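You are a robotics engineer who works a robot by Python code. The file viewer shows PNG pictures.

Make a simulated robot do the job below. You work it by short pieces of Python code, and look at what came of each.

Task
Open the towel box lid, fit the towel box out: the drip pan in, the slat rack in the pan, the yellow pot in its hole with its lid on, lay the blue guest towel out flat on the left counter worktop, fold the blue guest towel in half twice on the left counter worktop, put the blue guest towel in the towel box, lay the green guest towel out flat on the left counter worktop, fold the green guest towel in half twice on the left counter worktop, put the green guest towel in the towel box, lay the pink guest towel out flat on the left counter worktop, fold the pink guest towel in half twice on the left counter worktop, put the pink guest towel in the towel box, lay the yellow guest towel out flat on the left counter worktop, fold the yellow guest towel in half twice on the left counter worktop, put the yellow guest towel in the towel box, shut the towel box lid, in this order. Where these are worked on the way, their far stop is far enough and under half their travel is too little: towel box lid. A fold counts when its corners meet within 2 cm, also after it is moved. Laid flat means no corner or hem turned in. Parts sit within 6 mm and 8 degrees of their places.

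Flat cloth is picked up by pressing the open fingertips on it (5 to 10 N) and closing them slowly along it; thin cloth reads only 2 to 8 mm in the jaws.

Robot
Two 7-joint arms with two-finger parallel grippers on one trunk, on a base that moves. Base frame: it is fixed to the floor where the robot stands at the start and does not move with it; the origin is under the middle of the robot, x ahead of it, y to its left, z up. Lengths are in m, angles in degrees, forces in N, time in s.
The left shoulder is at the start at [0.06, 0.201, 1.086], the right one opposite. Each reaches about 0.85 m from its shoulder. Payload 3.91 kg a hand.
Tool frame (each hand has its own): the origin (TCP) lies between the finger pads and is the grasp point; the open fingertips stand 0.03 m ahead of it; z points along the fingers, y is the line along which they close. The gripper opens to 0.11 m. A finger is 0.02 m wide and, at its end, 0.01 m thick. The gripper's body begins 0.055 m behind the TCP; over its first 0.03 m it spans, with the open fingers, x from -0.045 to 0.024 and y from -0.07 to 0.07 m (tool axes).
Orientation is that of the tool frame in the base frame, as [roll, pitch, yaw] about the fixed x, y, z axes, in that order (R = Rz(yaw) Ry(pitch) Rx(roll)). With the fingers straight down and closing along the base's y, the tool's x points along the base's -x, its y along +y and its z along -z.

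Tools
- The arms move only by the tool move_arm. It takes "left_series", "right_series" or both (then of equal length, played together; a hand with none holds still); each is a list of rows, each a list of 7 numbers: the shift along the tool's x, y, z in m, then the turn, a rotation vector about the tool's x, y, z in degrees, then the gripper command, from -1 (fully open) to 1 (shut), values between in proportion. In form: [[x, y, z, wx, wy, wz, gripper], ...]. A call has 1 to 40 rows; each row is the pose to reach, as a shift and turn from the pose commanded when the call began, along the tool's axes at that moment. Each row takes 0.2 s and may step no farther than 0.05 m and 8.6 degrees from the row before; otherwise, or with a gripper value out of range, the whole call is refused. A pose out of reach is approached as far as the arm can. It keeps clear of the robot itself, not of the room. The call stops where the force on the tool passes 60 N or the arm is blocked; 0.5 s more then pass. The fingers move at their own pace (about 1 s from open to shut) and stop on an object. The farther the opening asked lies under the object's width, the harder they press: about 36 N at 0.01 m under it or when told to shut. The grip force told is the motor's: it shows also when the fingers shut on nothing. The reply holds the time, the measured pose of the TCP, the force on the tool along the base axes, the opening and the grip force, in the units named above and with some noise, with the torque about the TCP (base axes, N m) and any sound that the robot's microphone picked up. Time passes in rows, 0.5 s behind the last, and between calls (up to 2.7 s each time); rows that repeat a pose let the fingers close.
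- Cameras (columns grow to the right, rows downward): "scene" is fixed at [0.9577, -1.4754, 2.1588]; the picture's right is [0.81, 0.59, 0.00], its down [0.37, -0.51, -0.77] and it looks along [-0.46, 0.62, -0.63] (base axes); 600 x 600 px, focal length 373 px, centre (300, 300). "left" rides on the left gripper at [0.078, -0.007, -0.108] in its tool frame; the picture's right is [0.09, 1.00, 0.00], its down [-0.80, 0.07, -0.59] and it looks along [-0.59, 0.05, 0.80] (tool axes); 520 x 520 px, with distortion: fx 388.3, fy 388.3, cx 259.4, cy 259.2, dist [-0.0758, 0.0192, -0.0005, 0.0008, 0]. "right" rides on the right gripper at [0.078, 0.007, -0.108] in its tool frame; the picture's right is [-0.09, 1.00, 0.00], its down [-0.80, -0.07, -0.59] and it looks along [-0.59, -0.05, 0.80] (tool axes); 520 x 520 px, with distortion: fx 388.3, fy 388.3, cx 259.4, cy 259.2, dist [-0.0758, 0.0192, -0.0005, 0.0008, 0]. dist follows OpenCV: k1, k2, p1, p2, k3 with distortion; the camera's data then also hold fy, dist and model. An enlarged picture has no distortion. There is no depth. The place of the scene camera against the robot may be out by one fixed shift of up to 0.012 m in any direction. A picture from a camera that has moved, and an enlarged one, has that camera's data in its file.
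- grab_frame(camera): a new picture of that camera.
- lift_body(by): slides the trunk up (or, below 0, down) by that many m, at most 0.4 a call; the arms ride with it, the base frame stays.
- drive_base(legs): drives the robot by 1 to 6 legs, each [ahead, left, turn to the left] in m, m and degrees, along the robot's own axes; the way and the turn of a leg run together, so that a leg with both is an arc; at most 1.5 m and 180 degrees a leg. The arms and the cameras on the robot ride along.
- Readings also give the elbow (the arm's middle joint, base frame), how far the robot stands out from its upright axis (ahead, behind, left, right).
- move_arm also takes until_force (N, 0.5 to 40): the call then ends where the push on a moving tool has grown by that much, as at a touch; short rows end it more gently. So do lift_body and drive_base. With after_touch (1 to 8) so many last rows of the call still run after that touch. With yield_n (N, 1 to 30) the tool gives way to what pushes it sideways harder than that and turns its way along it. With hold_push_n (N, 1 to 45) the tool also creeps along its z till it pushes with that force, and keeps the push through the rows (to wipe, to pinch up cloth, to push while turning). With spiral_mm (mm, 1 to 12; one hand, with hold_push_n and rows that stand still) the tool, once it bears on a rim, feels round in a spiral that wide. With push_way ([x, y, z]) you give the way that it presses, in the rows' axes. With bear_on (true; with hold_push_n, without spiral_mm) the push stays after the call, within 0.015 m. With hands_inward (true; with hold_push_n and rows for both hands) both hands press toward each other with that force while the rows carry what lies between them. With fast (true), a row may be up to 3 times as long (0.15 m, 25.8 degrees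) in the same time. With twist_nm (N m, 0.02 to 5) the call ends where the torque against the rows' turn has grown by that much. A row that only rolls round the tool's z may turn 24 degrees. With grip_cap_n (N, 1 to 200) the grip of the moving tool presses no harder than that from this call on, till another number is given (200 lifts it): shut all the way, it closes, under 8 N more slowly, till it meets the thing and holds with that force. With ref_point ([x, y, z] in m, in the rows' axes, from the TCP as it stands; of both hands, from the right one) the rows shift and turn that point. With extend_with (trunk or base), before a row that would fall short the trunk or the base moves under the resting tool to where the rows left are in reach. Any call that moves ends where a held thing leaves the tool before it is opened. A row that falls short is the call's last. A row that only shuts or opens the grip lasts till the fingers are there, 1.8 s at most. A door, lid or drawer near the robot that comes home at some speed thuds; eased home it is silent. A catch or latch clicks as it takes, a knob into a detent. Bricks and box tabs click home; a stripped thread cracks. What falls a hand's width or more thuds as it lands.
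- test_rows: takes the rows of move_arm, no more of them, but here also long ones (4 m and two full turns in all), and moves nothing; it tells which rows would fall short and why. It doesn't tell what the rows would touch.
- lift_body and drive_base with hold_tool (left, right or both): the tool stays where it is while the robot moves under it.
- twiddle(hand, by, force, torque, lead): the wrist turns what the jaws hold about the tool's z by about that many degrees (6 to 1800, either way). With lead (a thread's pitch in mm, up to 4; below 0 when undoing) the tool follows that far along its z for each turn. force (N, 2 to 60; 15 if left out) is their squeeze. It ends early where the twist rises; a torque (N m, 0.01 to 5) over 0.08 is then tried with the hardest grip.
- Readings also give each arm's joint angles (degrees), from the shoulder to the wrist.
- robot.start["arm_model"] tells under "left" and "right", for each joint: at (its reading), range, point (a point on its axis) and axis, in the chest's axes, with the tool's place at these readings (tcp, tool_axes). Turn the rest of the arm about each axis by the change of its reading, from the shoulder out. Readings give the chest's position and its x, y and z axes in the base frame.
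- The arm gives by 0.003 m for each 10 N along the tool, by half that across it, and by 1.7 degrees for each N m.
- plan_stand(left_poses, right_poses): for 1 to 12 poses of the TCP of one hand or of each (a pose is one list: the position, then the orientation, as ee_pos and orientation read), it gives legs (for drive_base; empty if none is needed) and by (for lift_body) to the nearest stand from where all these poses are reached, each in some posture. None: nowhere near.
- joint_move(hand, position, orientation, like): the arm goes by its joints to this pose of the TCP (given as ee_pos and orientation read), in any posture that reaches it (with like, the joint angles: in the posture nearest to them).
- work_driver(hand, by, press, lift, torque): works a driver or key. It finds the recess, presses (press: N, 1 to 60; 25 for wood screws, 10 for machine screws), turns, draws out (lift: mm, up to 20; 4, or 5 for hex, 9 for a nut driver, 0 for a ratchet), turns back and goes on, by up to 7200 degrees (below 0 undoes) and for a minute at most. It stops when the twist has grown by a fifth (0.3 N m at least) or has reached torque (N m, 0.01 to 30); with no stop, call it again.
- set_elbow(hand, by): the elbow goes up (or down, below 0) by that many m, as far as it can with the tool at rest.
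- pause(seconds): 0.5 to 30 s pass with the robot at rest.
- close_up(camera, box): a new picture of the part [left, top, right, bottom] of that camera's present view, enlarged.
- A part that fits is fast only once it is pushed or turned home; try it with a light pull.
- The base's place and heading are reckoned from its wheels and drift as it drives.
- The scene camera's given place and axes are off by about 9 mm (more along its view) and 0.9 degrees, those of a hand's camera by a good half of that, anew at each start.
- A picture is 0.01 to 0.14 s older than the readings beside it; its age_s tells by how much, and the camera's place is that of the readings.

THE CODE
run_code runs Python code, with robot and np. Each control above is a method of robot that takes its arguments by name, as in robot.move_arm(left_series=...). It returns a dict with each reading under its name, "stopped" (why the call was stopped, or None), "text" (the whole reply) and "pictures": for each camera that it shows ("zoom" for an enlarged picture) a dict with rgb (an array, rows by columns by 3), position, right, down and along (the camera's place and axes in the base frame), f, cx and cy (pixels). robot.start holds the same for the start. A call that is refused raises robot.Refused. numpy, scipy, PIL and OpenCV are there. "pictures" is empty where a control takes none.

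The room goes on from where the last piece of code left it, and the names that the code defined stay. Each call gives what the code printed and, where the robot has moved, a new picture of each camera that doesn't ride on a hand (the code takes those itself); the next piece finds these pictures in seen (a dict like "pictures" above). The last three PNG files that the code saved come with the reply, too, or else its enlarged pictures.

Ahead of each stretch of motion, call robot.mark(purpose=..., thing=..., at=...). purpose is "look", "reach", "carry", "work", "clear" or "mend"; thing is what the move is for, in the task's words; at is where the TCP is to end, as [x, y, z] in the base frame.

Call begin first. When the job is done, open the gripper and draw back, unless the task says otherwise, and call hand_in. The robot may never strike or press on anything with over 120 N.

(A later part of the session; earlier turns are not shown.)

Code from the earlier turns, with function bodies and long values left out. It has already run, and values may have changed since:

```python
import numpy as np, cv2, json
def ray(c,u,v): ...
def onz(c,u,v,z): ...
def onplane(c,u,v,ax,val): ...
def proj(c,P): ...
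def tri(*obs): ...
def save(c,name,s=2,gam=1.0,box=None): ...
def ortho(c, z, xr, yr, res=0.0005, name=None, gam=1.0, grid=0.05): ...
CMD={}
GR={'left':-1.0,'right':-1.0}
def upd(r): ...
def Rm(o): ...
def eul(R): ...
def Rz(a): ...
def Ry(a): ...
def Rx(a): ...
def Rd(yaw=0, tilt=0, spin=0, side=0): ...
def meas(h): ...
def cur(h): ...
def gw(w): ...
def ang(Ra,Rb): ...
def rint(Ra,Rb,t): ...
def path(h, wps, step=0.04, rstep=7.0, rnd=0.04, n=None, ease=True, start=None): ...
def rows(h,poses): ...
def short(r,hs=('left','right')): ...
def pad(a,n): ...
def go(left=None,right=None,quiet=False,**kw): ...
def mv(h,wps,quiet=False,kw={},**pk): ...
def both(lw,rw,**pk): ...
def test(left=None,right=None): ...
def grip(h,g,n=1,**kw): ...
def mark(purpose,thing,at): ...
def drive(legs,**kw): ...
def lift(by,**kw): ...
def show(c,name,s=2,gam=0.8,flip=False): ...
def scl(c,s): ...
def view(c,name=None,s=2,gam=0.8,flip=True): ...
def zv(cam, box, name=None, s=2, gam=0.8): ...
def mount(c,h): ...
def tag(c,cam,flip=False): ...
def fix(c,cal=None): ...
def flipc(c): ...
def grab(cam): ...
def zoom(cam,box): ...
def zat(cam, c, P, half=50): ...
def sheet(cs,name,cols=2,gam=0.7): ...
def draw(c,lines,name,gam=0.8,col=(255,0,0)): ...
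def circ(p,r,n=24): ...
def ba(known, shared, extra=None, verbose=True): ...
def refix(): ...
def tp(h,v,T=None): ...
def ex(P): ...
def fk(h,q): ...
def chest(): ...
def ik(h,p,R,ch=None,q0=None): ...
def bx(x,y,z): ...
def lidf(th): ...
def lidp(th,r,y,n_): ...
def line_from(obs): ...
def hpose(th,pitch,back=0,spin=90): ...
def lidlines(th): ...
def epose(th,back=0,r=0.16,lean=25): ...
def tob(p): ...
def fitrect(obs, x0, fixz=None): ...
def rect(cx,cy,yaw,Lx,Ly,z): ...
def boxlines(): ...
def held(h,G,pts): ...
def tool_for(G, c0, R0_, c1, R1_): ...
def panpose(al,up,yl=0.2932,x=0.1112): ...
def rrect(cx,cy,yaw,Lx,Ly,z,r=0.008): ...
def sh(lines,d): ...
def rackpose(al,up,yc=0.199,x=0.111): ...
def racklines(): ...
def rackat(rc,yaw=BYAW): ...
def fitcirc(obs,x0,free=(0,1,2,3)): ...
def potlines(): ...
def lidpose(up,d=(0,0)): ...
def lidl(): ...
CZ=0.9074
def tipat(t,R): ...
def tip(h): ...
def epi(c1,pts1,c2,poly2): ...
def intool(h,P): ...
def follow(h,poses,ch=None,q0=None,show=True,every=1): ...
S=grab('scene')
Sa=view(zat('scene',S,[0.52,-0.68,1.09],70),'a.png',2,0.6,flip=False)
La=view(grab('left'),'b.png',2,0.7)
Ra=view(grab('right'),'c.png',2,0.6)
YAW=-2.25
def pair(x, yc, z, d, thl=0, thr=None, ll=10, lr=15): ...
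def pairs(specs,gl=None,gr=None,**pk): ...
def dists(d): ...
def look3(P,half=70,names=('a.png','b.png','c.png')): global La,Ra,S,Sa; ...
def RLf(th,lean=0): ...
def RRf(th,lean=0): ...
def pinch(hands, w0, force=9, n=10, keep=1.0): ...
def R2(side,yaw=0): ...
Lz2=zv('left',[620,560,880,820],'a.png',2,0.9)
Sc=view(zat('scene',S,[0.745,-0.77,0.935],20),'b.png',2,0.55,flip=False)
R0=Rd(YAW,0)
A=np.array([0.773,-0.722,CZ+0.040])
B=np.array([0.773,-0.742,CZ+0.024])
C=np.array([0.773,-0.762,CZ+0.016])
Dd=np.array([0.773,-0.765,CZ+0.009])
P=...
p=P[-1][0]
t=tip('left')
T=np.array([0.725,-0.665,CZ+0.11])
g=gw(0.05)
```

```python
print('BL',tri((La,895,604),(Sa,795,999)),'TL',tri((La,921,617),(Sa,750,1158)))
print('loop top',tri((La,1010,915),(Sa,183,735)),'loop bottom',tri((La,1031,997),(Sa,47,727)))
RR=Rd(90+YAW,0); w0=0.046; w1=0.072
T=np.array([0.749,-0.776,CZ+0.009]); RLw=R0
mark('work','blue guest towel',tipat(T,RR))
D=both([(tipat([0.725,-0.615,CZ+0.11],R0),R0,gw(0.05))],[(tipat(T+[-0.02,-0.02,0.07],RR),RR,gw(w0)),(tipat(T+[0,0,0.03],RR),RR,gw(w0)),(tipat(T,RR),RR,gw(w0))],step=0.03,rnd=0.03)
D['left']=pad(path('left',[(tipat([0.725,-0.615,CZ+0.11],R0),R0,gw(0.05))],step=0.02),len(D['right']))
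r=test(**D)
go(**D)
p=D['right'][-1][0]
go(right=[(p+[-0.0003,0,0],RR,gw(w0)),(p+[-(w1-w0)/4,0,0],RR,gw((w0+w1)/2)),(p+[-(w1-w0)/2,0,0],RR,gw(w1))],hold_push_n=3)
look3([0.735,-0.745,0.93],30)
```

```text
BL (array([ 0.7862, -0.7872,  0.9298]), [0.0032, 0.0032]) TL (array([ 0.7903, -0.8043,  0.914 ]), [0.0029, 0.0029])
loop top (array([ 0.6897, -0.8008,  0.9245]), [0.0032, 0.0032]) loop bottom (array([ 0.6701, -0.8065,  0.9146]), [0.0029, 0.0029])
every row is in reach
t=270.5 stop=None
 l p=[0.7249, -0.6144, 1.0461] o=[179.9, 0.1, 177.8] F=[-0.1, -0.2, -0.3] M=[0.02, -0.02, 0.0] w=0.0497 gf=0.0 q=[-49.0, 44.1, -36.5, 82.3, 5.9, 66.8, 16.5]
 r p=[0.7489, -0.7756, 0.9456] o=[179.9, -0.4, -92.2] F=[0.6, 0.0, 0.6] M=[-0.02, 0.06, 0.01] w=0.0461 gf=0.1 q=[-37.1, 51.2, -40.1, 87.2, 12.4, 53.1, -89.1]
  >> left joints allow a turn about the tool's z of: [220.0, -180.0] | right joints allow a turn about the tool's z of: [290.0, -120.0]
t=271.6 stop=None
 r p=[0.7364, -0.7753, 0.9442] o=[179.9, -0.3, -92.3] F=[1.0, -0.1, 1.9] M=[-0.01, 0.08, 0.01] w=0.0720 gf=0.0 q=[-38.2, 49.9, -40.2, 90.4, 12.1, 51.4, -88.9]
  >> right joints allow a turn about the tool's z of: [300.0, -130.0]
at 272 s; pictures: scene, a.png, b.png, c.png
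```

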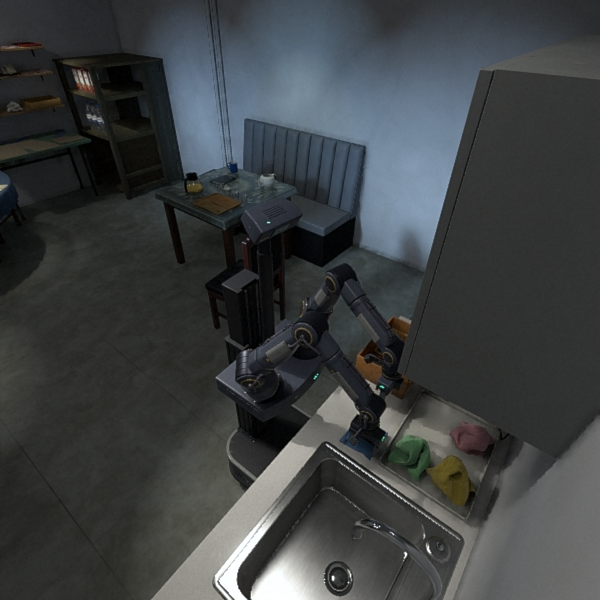

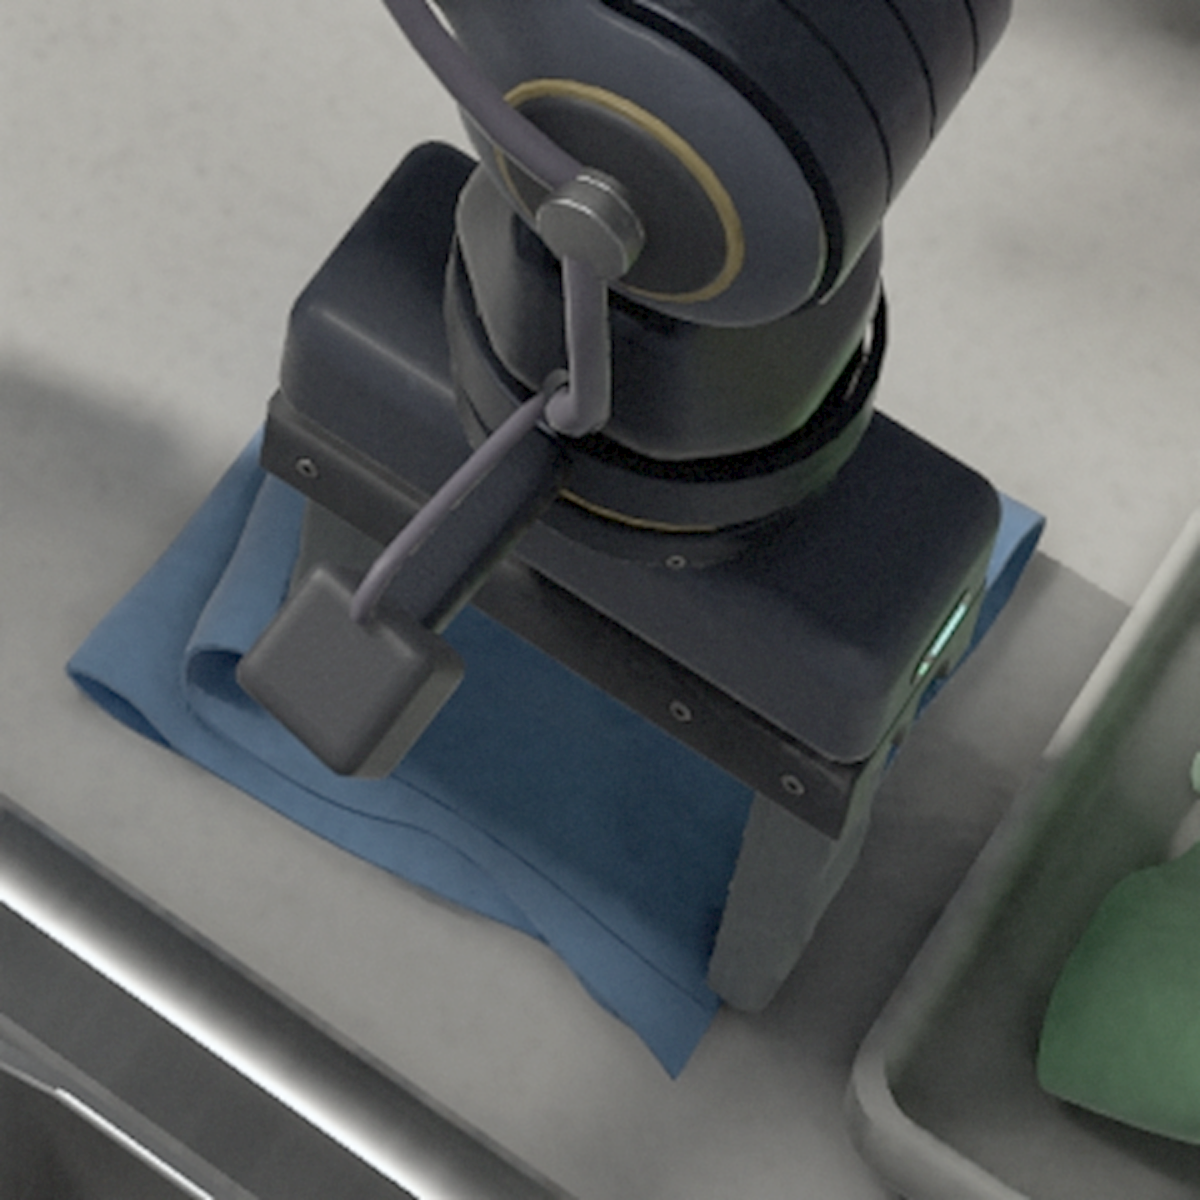

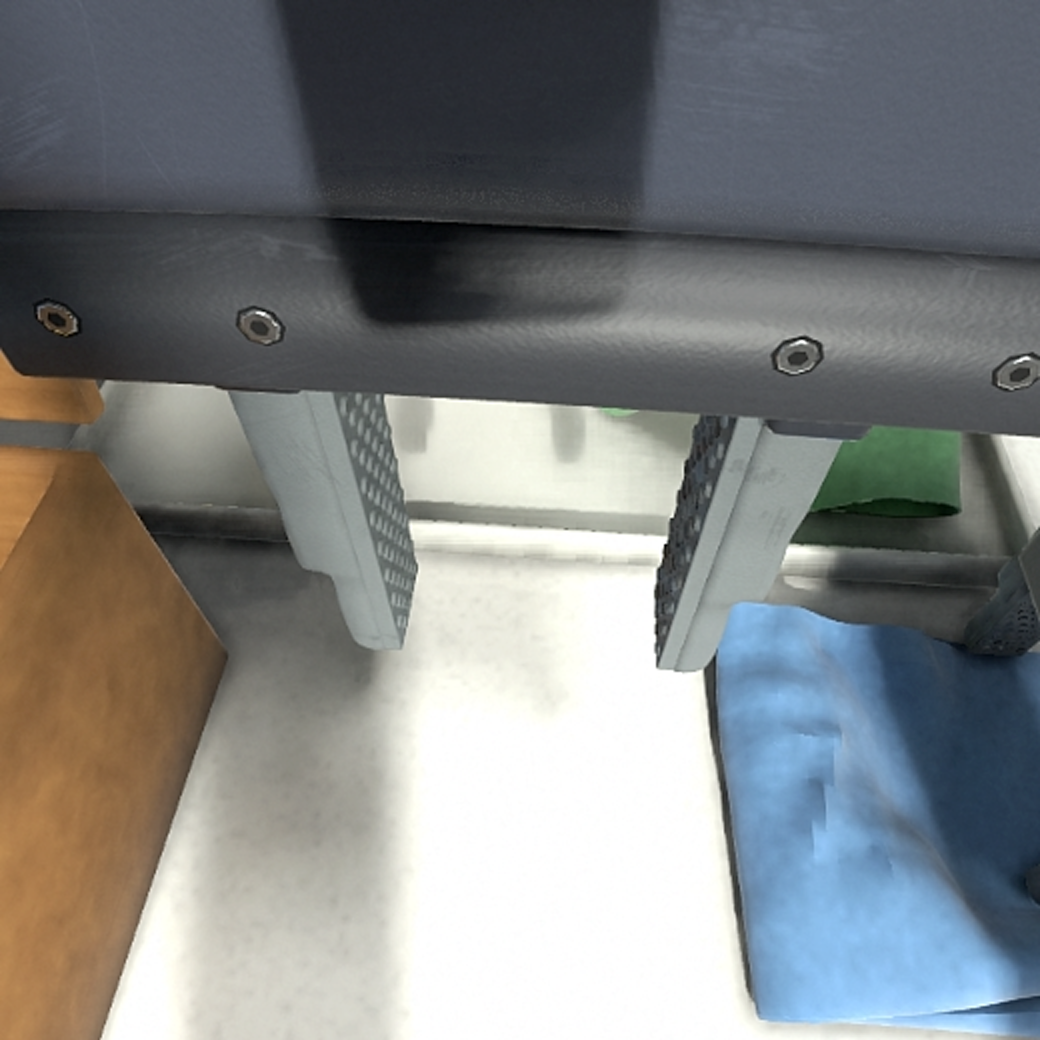

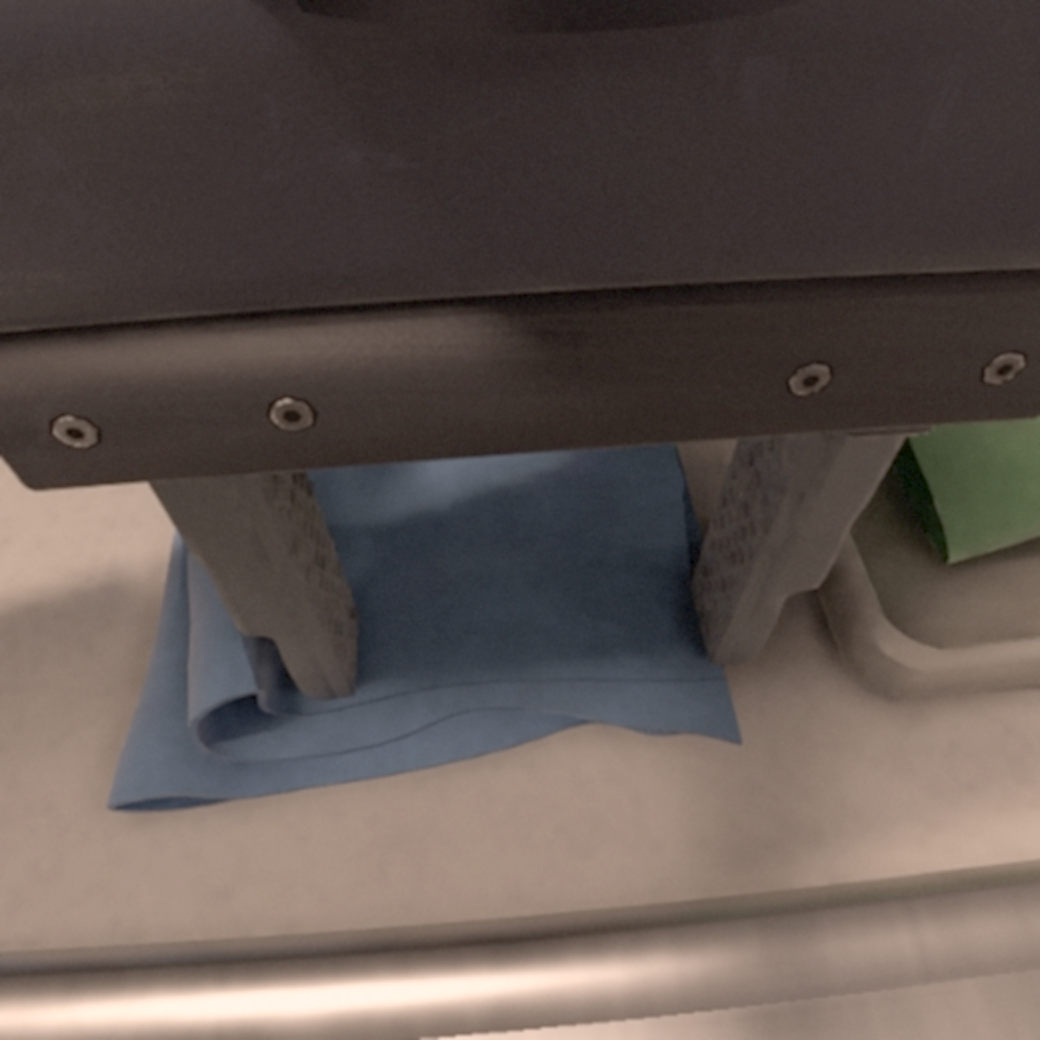

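```python
CMD.clear(); t=tip('right')
T=np.array([0.682,-0.778,CZ+0.052]); g=gw(0.034)
mark('reach','blue guest towel',tipat(T,RR))
go(right=path('right',[(tipat(t+[0,0,0.03],RR),RR,gw(0.072)),(tipat(T,RR),RR,g)],step=0.025,rnd=0.02))
look3([0.725,-0.755,0.93],28)
Rz2=zv('right',[400,560,900,1000],'d.png',2,0.55)
```

```text
t=273.1 stop=None
 r p=[0.6819, -0.7779, 0.989] o=[-179.9, 0.1, -92.3] F=[0.5, 0.2, -0.2] M=[-0.03, 0.07, 0.0] w=0.0335 gf=0.1 q=[-47.1, 39.1, -44.8, 101.1, 8.4, 52.2, -86.3]
  >> right joints allow a turn about the tool's z of: [300.0, -120.0]
at 273 s; pictures: scene, b.png, c.png, d.png
```

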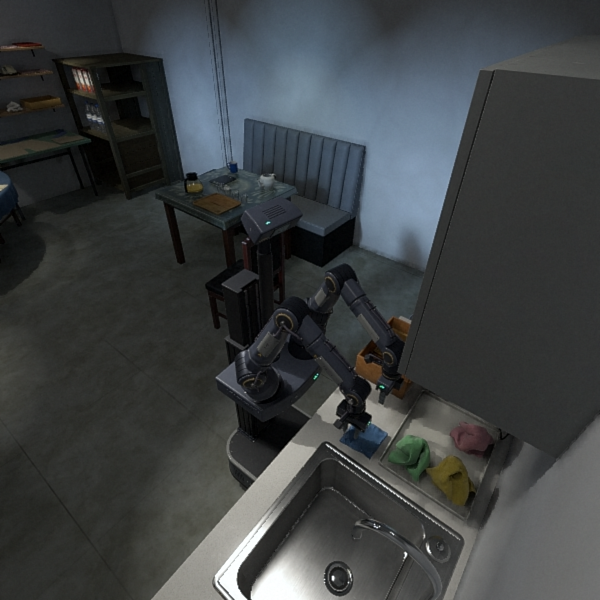

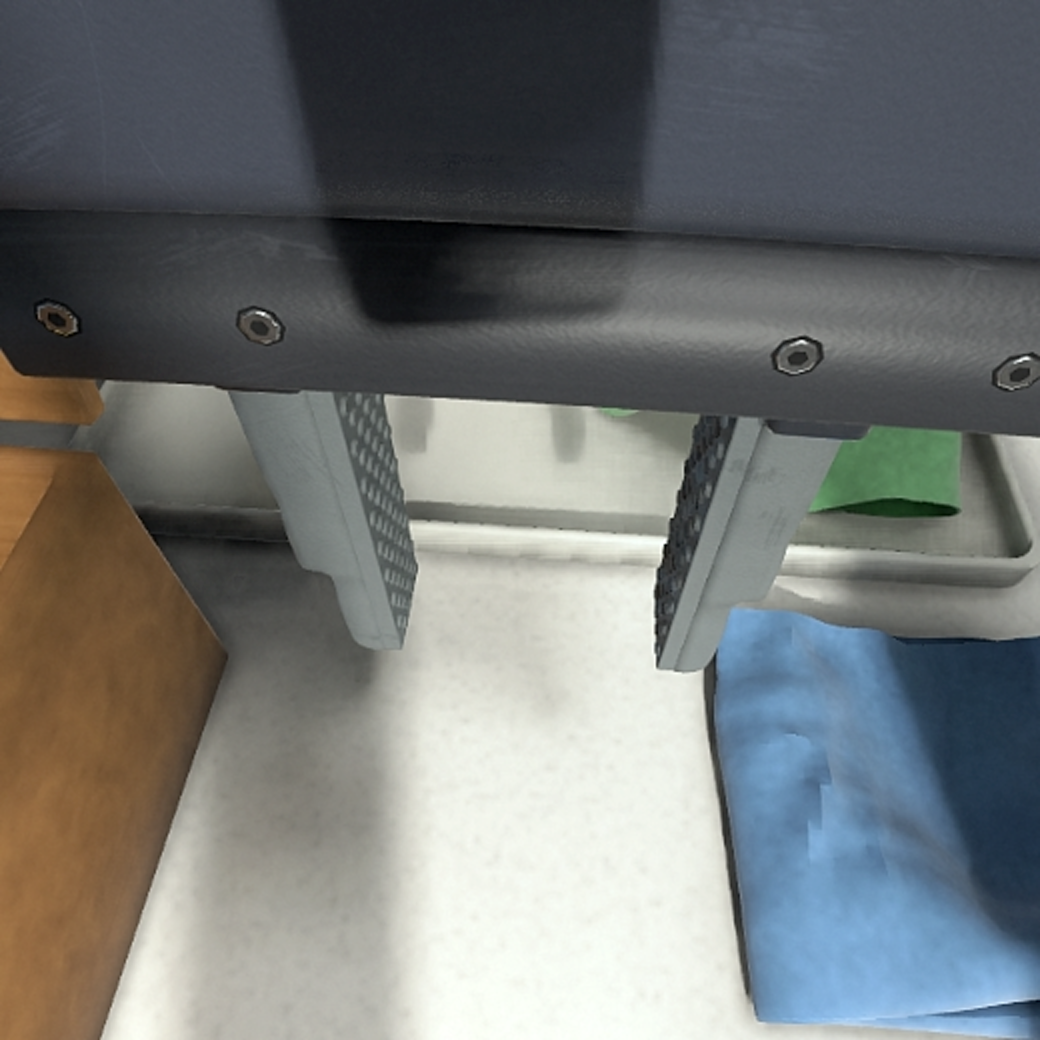

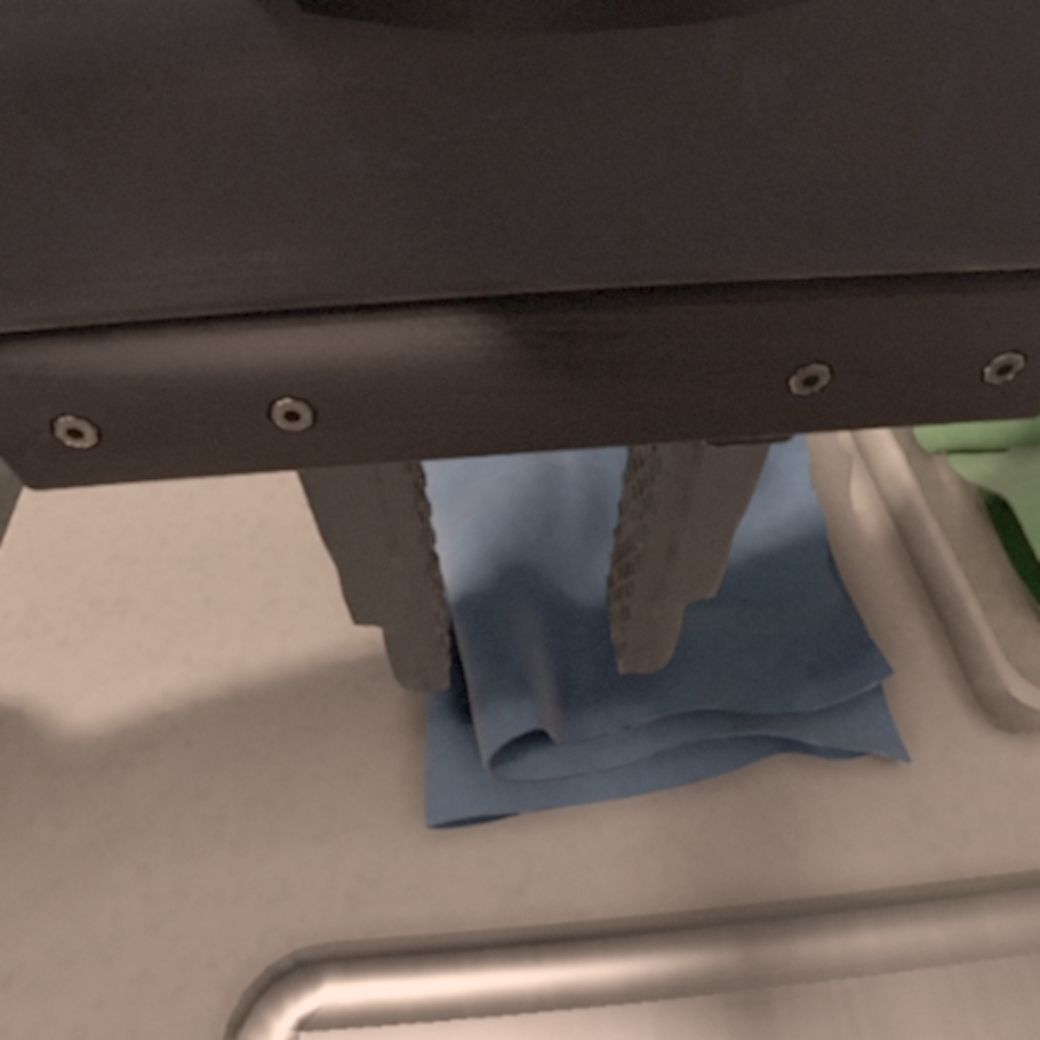

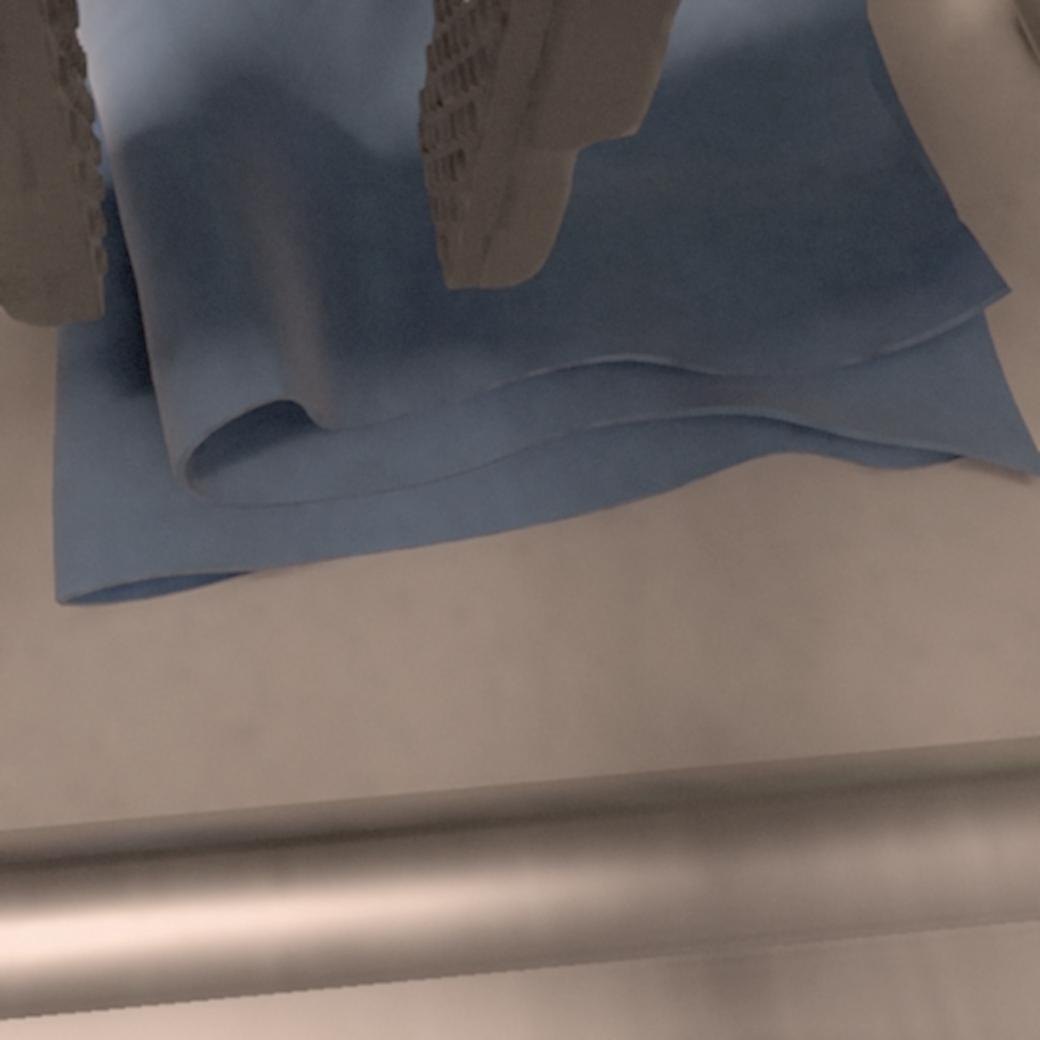

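```python
print('BL',onz(Ra,892,672,CZ+0.018),'TL',onz(Ra,909,760,CZ+0.006))
print('loop top',onz(Ra,486,765,CZ+0.02),'loop bottom',onz(Ra,427,825,CZ+0.008))
for nm,pts,z in(('top',[(560,741),(630,724),(700,708),(780,714),(840,700)],0.014),('second',[(520,780),(600,765),(700,740),(760,733),(830,745)],0.011),('third',[(520,812),(600,799),(700,780),(780,753),(830,759)],0.007)):
    print(nm,[onz(Ra,u,v,CZ+z)[:2].round(3).tolist() for u,v in pts])
save(Sa,'a.png',1,0.55)
```

```text
BL [ 0.7748 -0.7814  0.9254] TL [ 0.7764 -0.8004  0.9134]
loop top [ 0.6705 -0.7914  0.9274] loop bottom [ 0.6551 -0.7998  0.9154]
top [[0.689, -0.786], [0.707, -0.784], [0.725, -0.782], [0.744, -0.787], [0.761, -0.785]]
second [[0.678, -0.793], [0.698, -0.792], [0.724, -0.789], [0.739, -0.79], [0.755, -0.795]]
third [[0.677, -0.799], [0.697, -0.799], [0.722, -0.798], [0.744, -0.794], [0.756, -0.797]]
at 273 s; pictures: a.png
```

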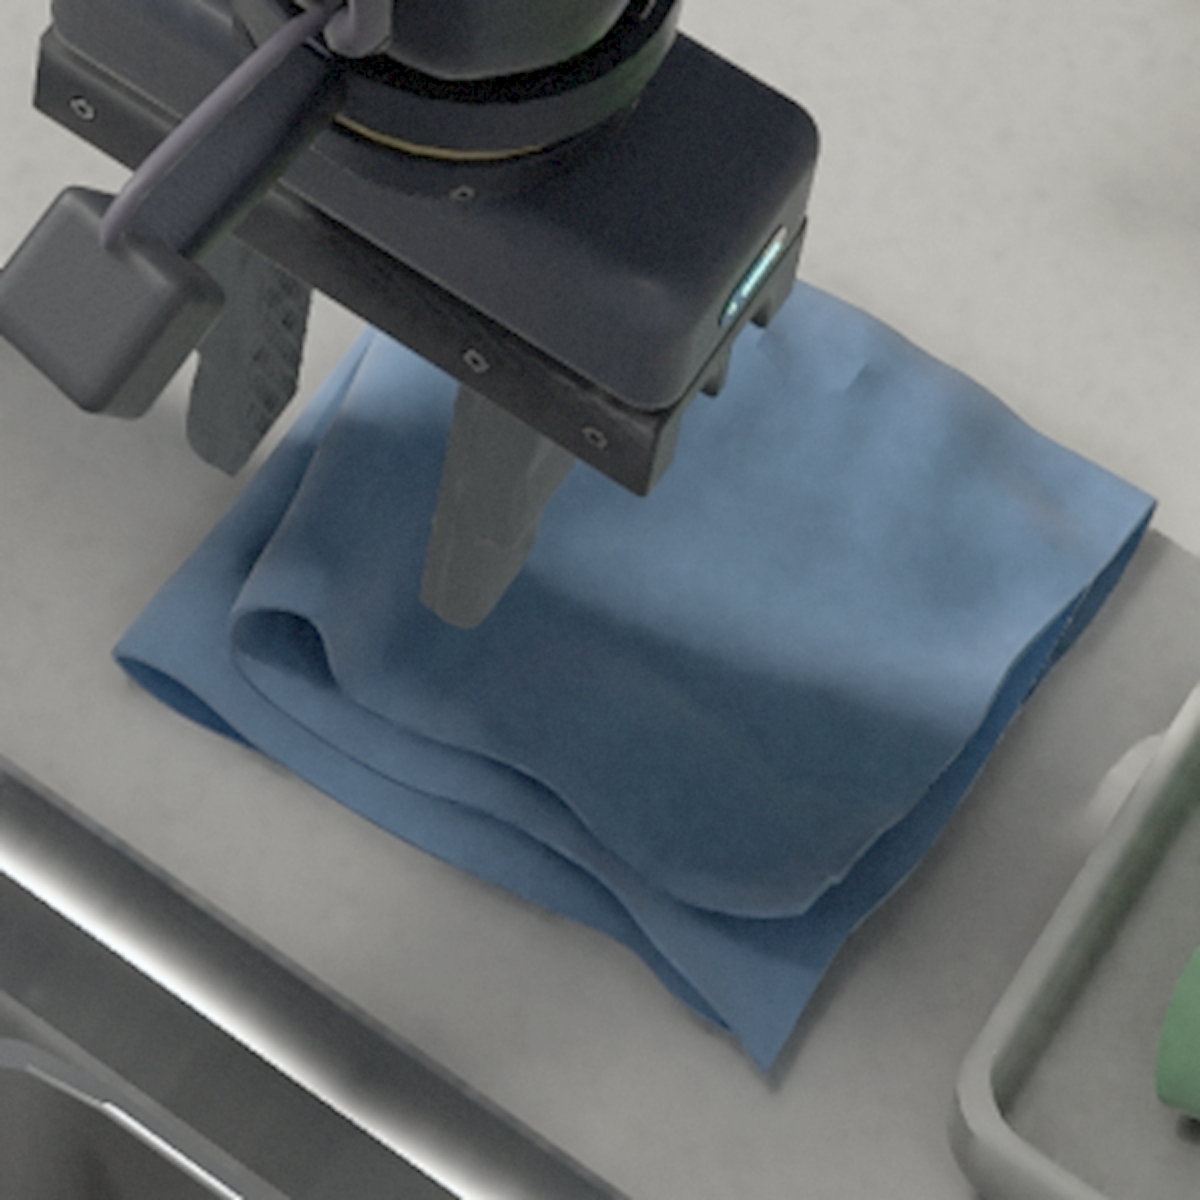

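```python
A=np.array([0.685,-0.778,CZ+0.034]); B=np.array([0.676,-0.780,CZ+0.016]); C=np.array([0.673,-0.781,CZ+0.0075])
mark('work','blue guest towel',tipat(C,RR))
P=[(p,R,1.0) for p,R,_ in path('right',[(tipat(A,RR),RR,1.0),(tipat(B,RR),RR,1.0),(tipat(C,RR),RR,1.0)],step=0.009,rnd=0.006)]
go(right=P+[P[-1]]*2)
RRp=Rd(60,25); Tp=np.array([0.60,-0.85,CZ+0.10])
mark('clear','blue guest towel',tipat(Tp,RRp))
D=both([(tipat([0.718,-0.675,CZ+0.10],R0),R0,gw(0.04))],[(tipat(C+[0,0,0.04],RR),RR,1.0),(tipat(Tp,RRp),RRp,gw(0.04))],step=0.035,rnd=0.025)
n=len(D['right']); D['left']=[cur('left')+(GR['left'],)]*3+path('left',[(tipat([0.718,-0.68,CZ+0.10],R0),R0,gw(0.04))],n=n-3)
go(**D)
look3([0.725,-0.745,0.93],26)
```

```text
t=275.5 stop=None
 r p=[0.6727, -0.7819, 0.9445] o=[180.0, 0.1, -92.3] F=[0.5, 0.6, 1.8] M=[-0.01, 0.05, 0.01] w=0.0000 gf=27.7 q=[-43.2, 42.2, -41.7, 105.3, 9.9, 44.2, -88.0]
  >> right joints allow a turn about the tool's z of: [300.0, -130.0]
t=278.2 stop=None
 l p=[0.7177, -0.6805, 1.0373] o=[179.7, -0.2, 177.7] F=[-0.4, 0.0, 0.0] M=[0.0, -0.05, 0.02] w=0.0400 gf=0.0 q=[-52.1, 50.2, -33.8, 76.6, 7.8, 68.4, 22.9]
 r p=[0.5942, -0.8623, 1.0339] o=[-179.8, 25.2, -119.8] F=[0.1, 0.4, -0.2] M=[-0.04, 0.02, 0.0] w=0.0403 gf=0.0 q=[-44.1, 4.3, -54.6, 122.6, 11.3, 44.3, -81.7]
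  >> left joints allow a turn about the tool's z of: [220.0, -180.0] | right joints allow a turn about the tool's z of: [300.0, -90.0]
at 278 s; pictures: scene, a.png, b.png, c.png
```

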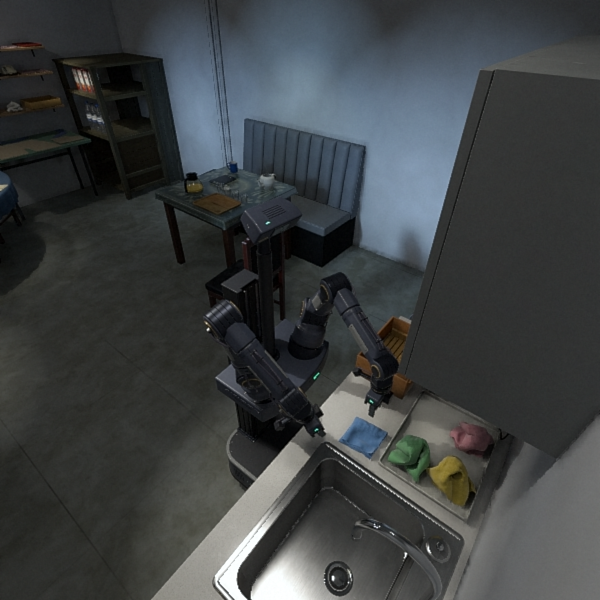

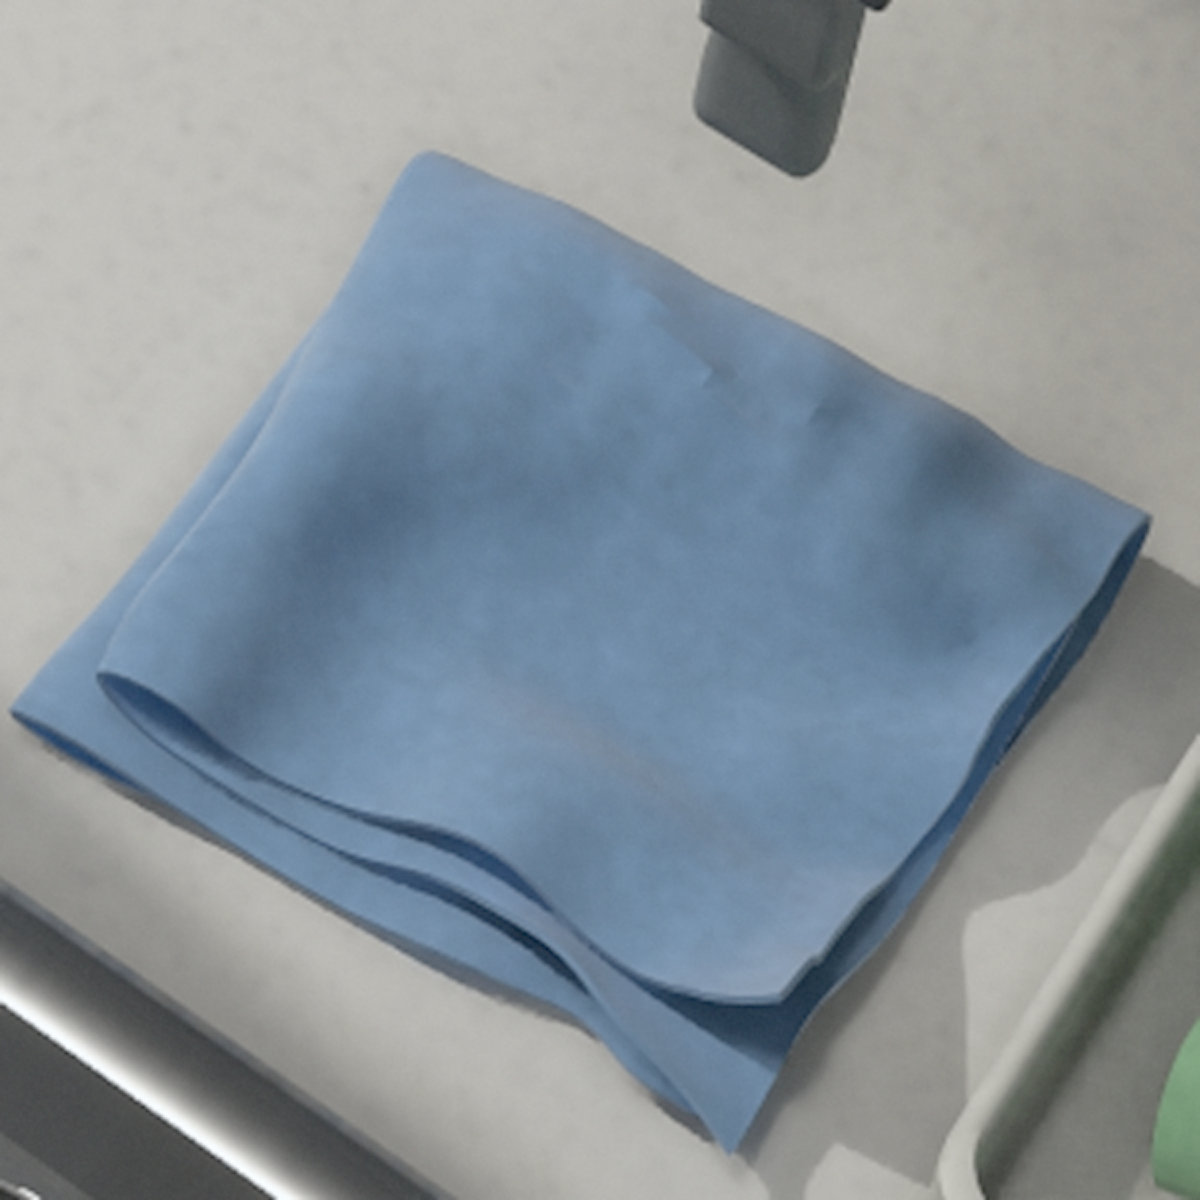

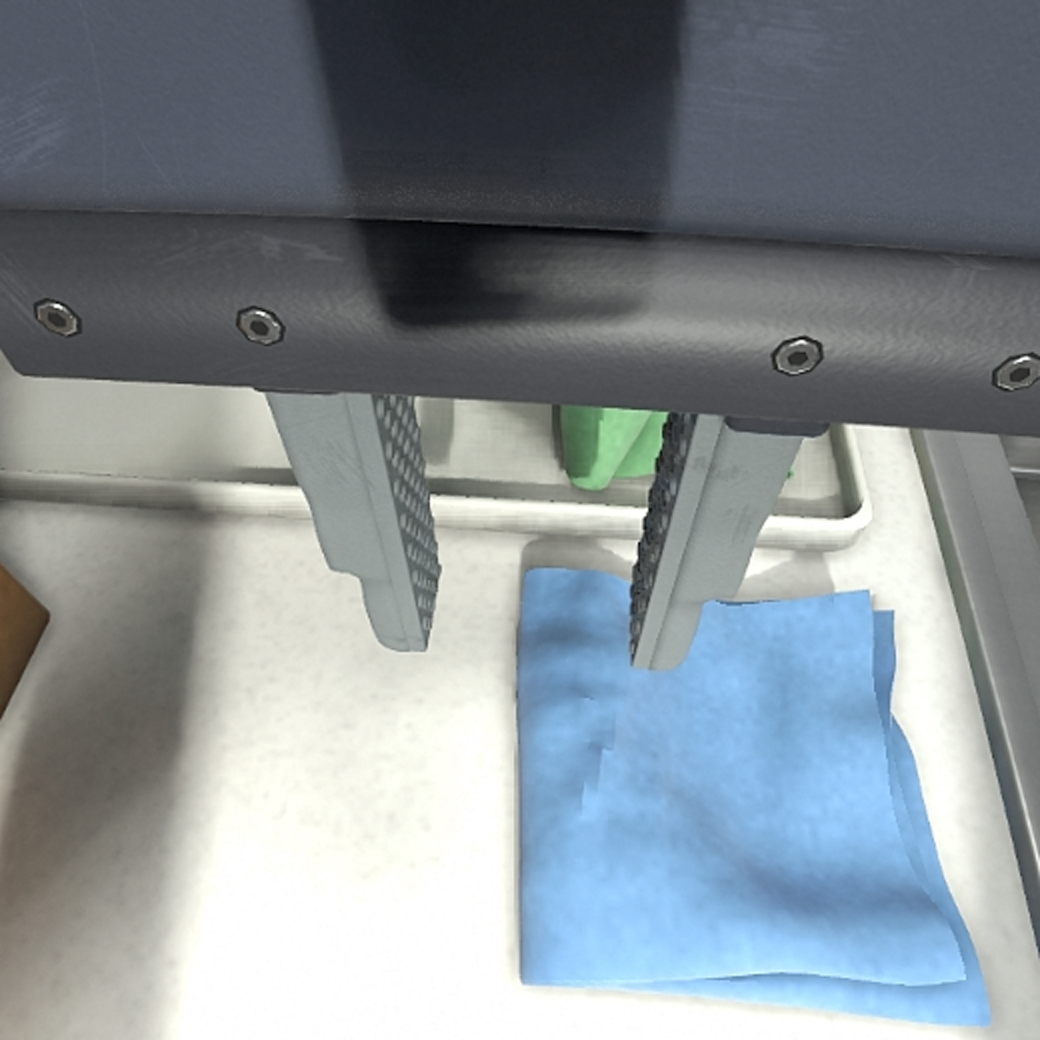

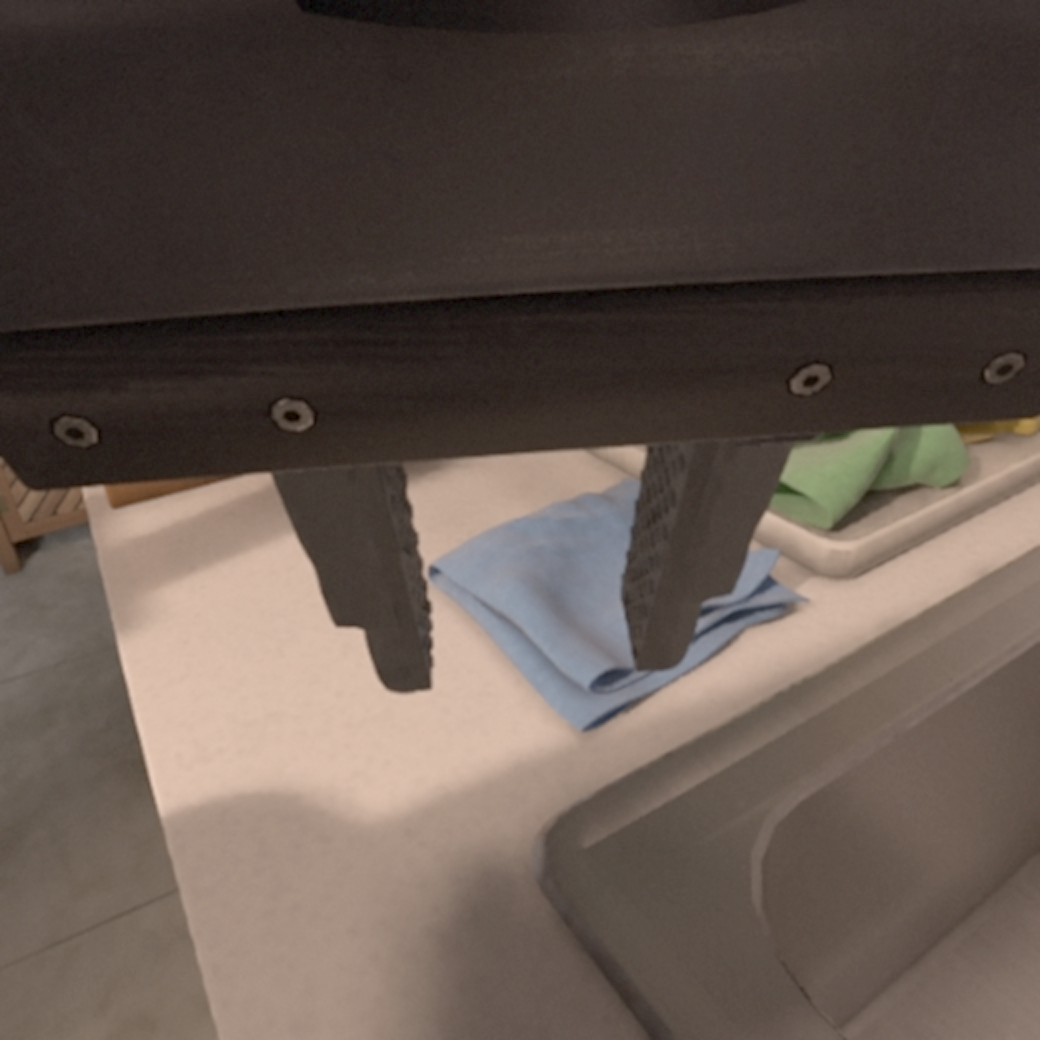

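```python
Rz2=zv('right',[700,500,860,660],'a.png',2,0.55)
BL=tri((La,869,591),(Sa,781,1003),(Ra,779,550)); TL=tri((La,893,611),(Sa,733,1156),(Ra,806,600))
lt=tri((La,965,977),(Sa,97,678),(Ra,591,688)); lb=tri((La,989,1024),(Sa,10,714),(Ra,583,729))
print(BL,TL,np.linalg.norm(BL[0]-TL[0])); print(lt,lb,np.linalg.norm(lt[0]-lb[0]))
BL=tri((La,869,591),(Sa,781,1003)); TL=tri((La,893,611),(Sa,733,1156)); print(BL,TL,np.linalg.norm(BL[0]-TL[0]))
print(tri((La,523,983),(Ra,430,571)),tri((La,527,571),(Sa,1152,517)))
```

```text
(array([ 0.7764, -0.7875,  0.9316]), [0.0037, 0.004, 0.0035]) (array([ 0.7793, -0.8029,  0.9133]), [0.0036, 0.004, 0.0037]) 0.02415020745355736
(array([ 0.665 , -0.7961,  0.9204]), [0.0024, 0.0037, 0.0026]) (array([ 0.6551, -0.8041,  0.912 ]), [0.0027, 0.0041, 0.003]) 0.015285151027775626
(array([ 0.7777, -0.7893,  0.9289]), [0.0031, 0.0031]) (array([ 0.7806, -0.8051,  0.9113]), [0.003, 0.003]) 0.02381625647180948
(array([ 0.6592, -0.6817,  0.9168]), [0.0008, 0.0008]) (array([ 0.7867, -0.6757,  0.9175]), [0.0019, 0.0019])
at 278 s; pictures: a.png
```

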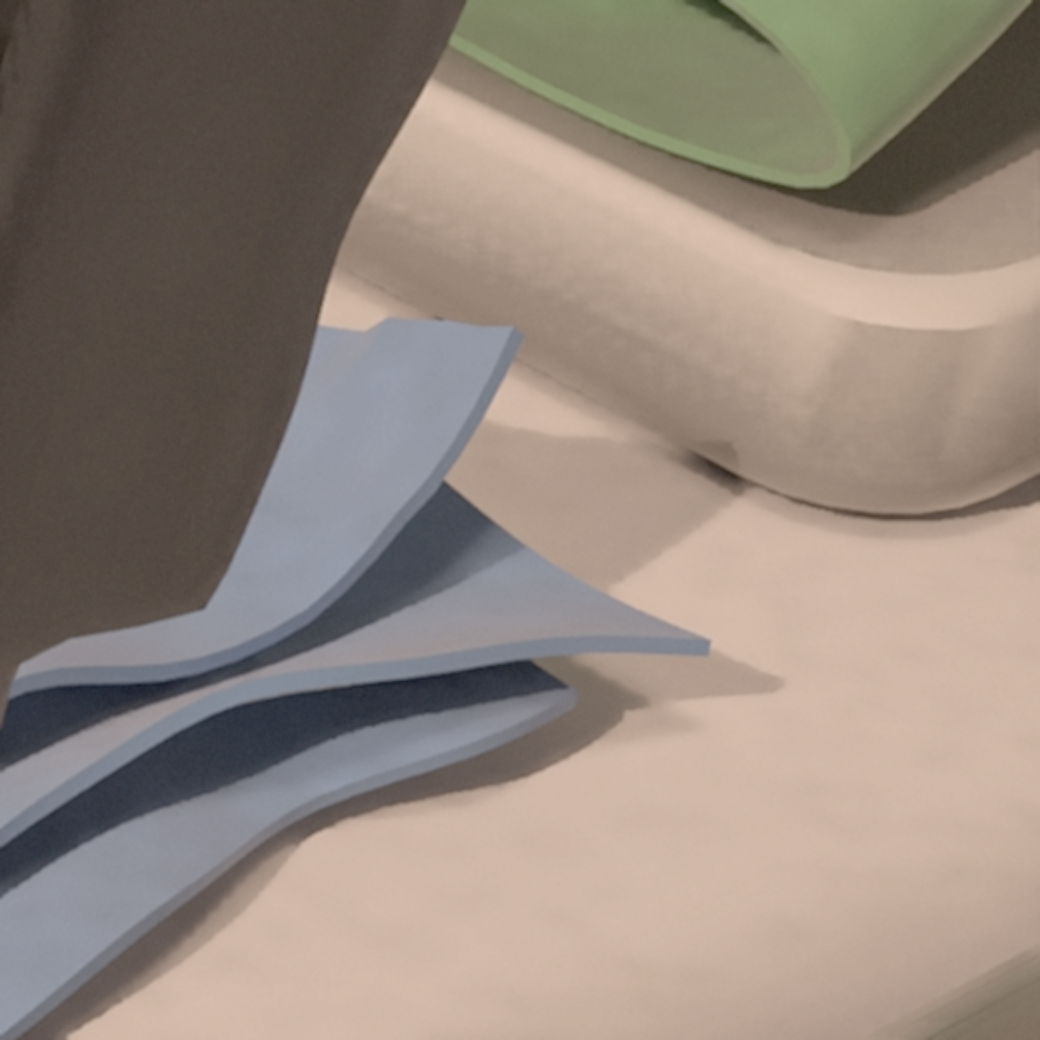

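```python
w0=0.046; T=np.array([0.768,-0.7615,CZ+0.0075])
mark('work','blue guest towel',tipat(T,R0))
P=path('left',[(tipat(T+[-0.005,0.012,0.045],R0),R0,gw(w0)),(tipat(T+[0,0.002,0.012],R0),R0,gw(w0)),(tipat(T,R0),R0,gw(w0))],step=0.025,rnd=0.015)
go(left=P); p=P[-1][0]
go(left=[(p,R0,gw(w0)),(p,R0,gw(0.033))],hold_push_n=7)
Lm=view(grab('left'),None,2,0.9); Sm=view(zat('scene',S,[0.75,-0.77,0.92],22),None,2,0.55,flip=False)
p,_=meas('left'); p[:2]=P[-1][0][:2]; CMD['left']=(p,R0)
go(left=[(p,R0,gw(0.048))],hold_push_n=5)
T2=np.array([0.722,-0.735,CZ+0.085]); CMD.clear(); t=tip('left')
mark('reach','blue guest towel',tipat(T2,R0))
go(left=path('left',[(tipat(t+[0,0,0.035],R0),R0,gw(0.048)),(tipat(T2,R0),R0,gw(0.06))],step=0.03,rnd=0.02))
look3([0.725,-0.745,0.93],26,('a.png','b.png','e.png'))
Rz2=zv('right',[700,500,860,660],None,2,0.55)
sheet([Lm,Sm,Rz2],'c.png',3,0.7)
```

```text
t=280.0 stop=None
 l p=[0.7678, -0.7618, 0.9451] o=[179.9, -0.2, 177.8] F=[-1.0, 0.4, 2.3] M=[0.01, -0.03, 0.01] w=0.0457 gf=0.1 q=[-45.9, 70.9, -28.9, 55.6, 11.3, 68.2, 27.3]
  >> left joints allow a turn about the tool's z of: [220.0, -160.0]
t=281.1 stop=None
 l p=[0.7681, -0.7618, 0.9445] o=[179.9, -0.2, 177.8] F=[-0.4, 0.0, 6.6] M=[0.02, 0.0, 0.02] w=0.0331 gf=1.7 q=[-45.7, 71.0, -28.9, 55.5, 11.3, 68.2, 27.2]
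  >> left joints allow a turn about the tool's z of: [220.0, -160.0]
t=282.0 stop=None
 l p=[0.7678, -0.762, 0.9446] o=[-180.0, -0.2, 177.7] F=[1.0, 0.4, 6.1] M=[0.01, -0.01, -0.01] w=0.0479 gf=0.1 q=[-45.8, 71.0, -28.8, 55.6, 11.3, 68.1, 27.2]
  >> left joints allow a turn about the tool's z of: [220.0, -160.0]
t=283.3 stop=None
 l p=[0.7214, -0.735, 1.0199] o=[-179.8, 0.0, 177.7] F=[-0.2, -0.1, -0.1] M=[0.01, -0.02, 0.0] w=0.0583 gf=0.1 q=[-52.2, 56.9, -30.3, 69.1, 8.9, 69.3, 27.8]
  >> left joints allow a turn about the tool's z of: [230.0, -170.0]
at 283 s; pictures: scene, a.png, b.png, e.png
```

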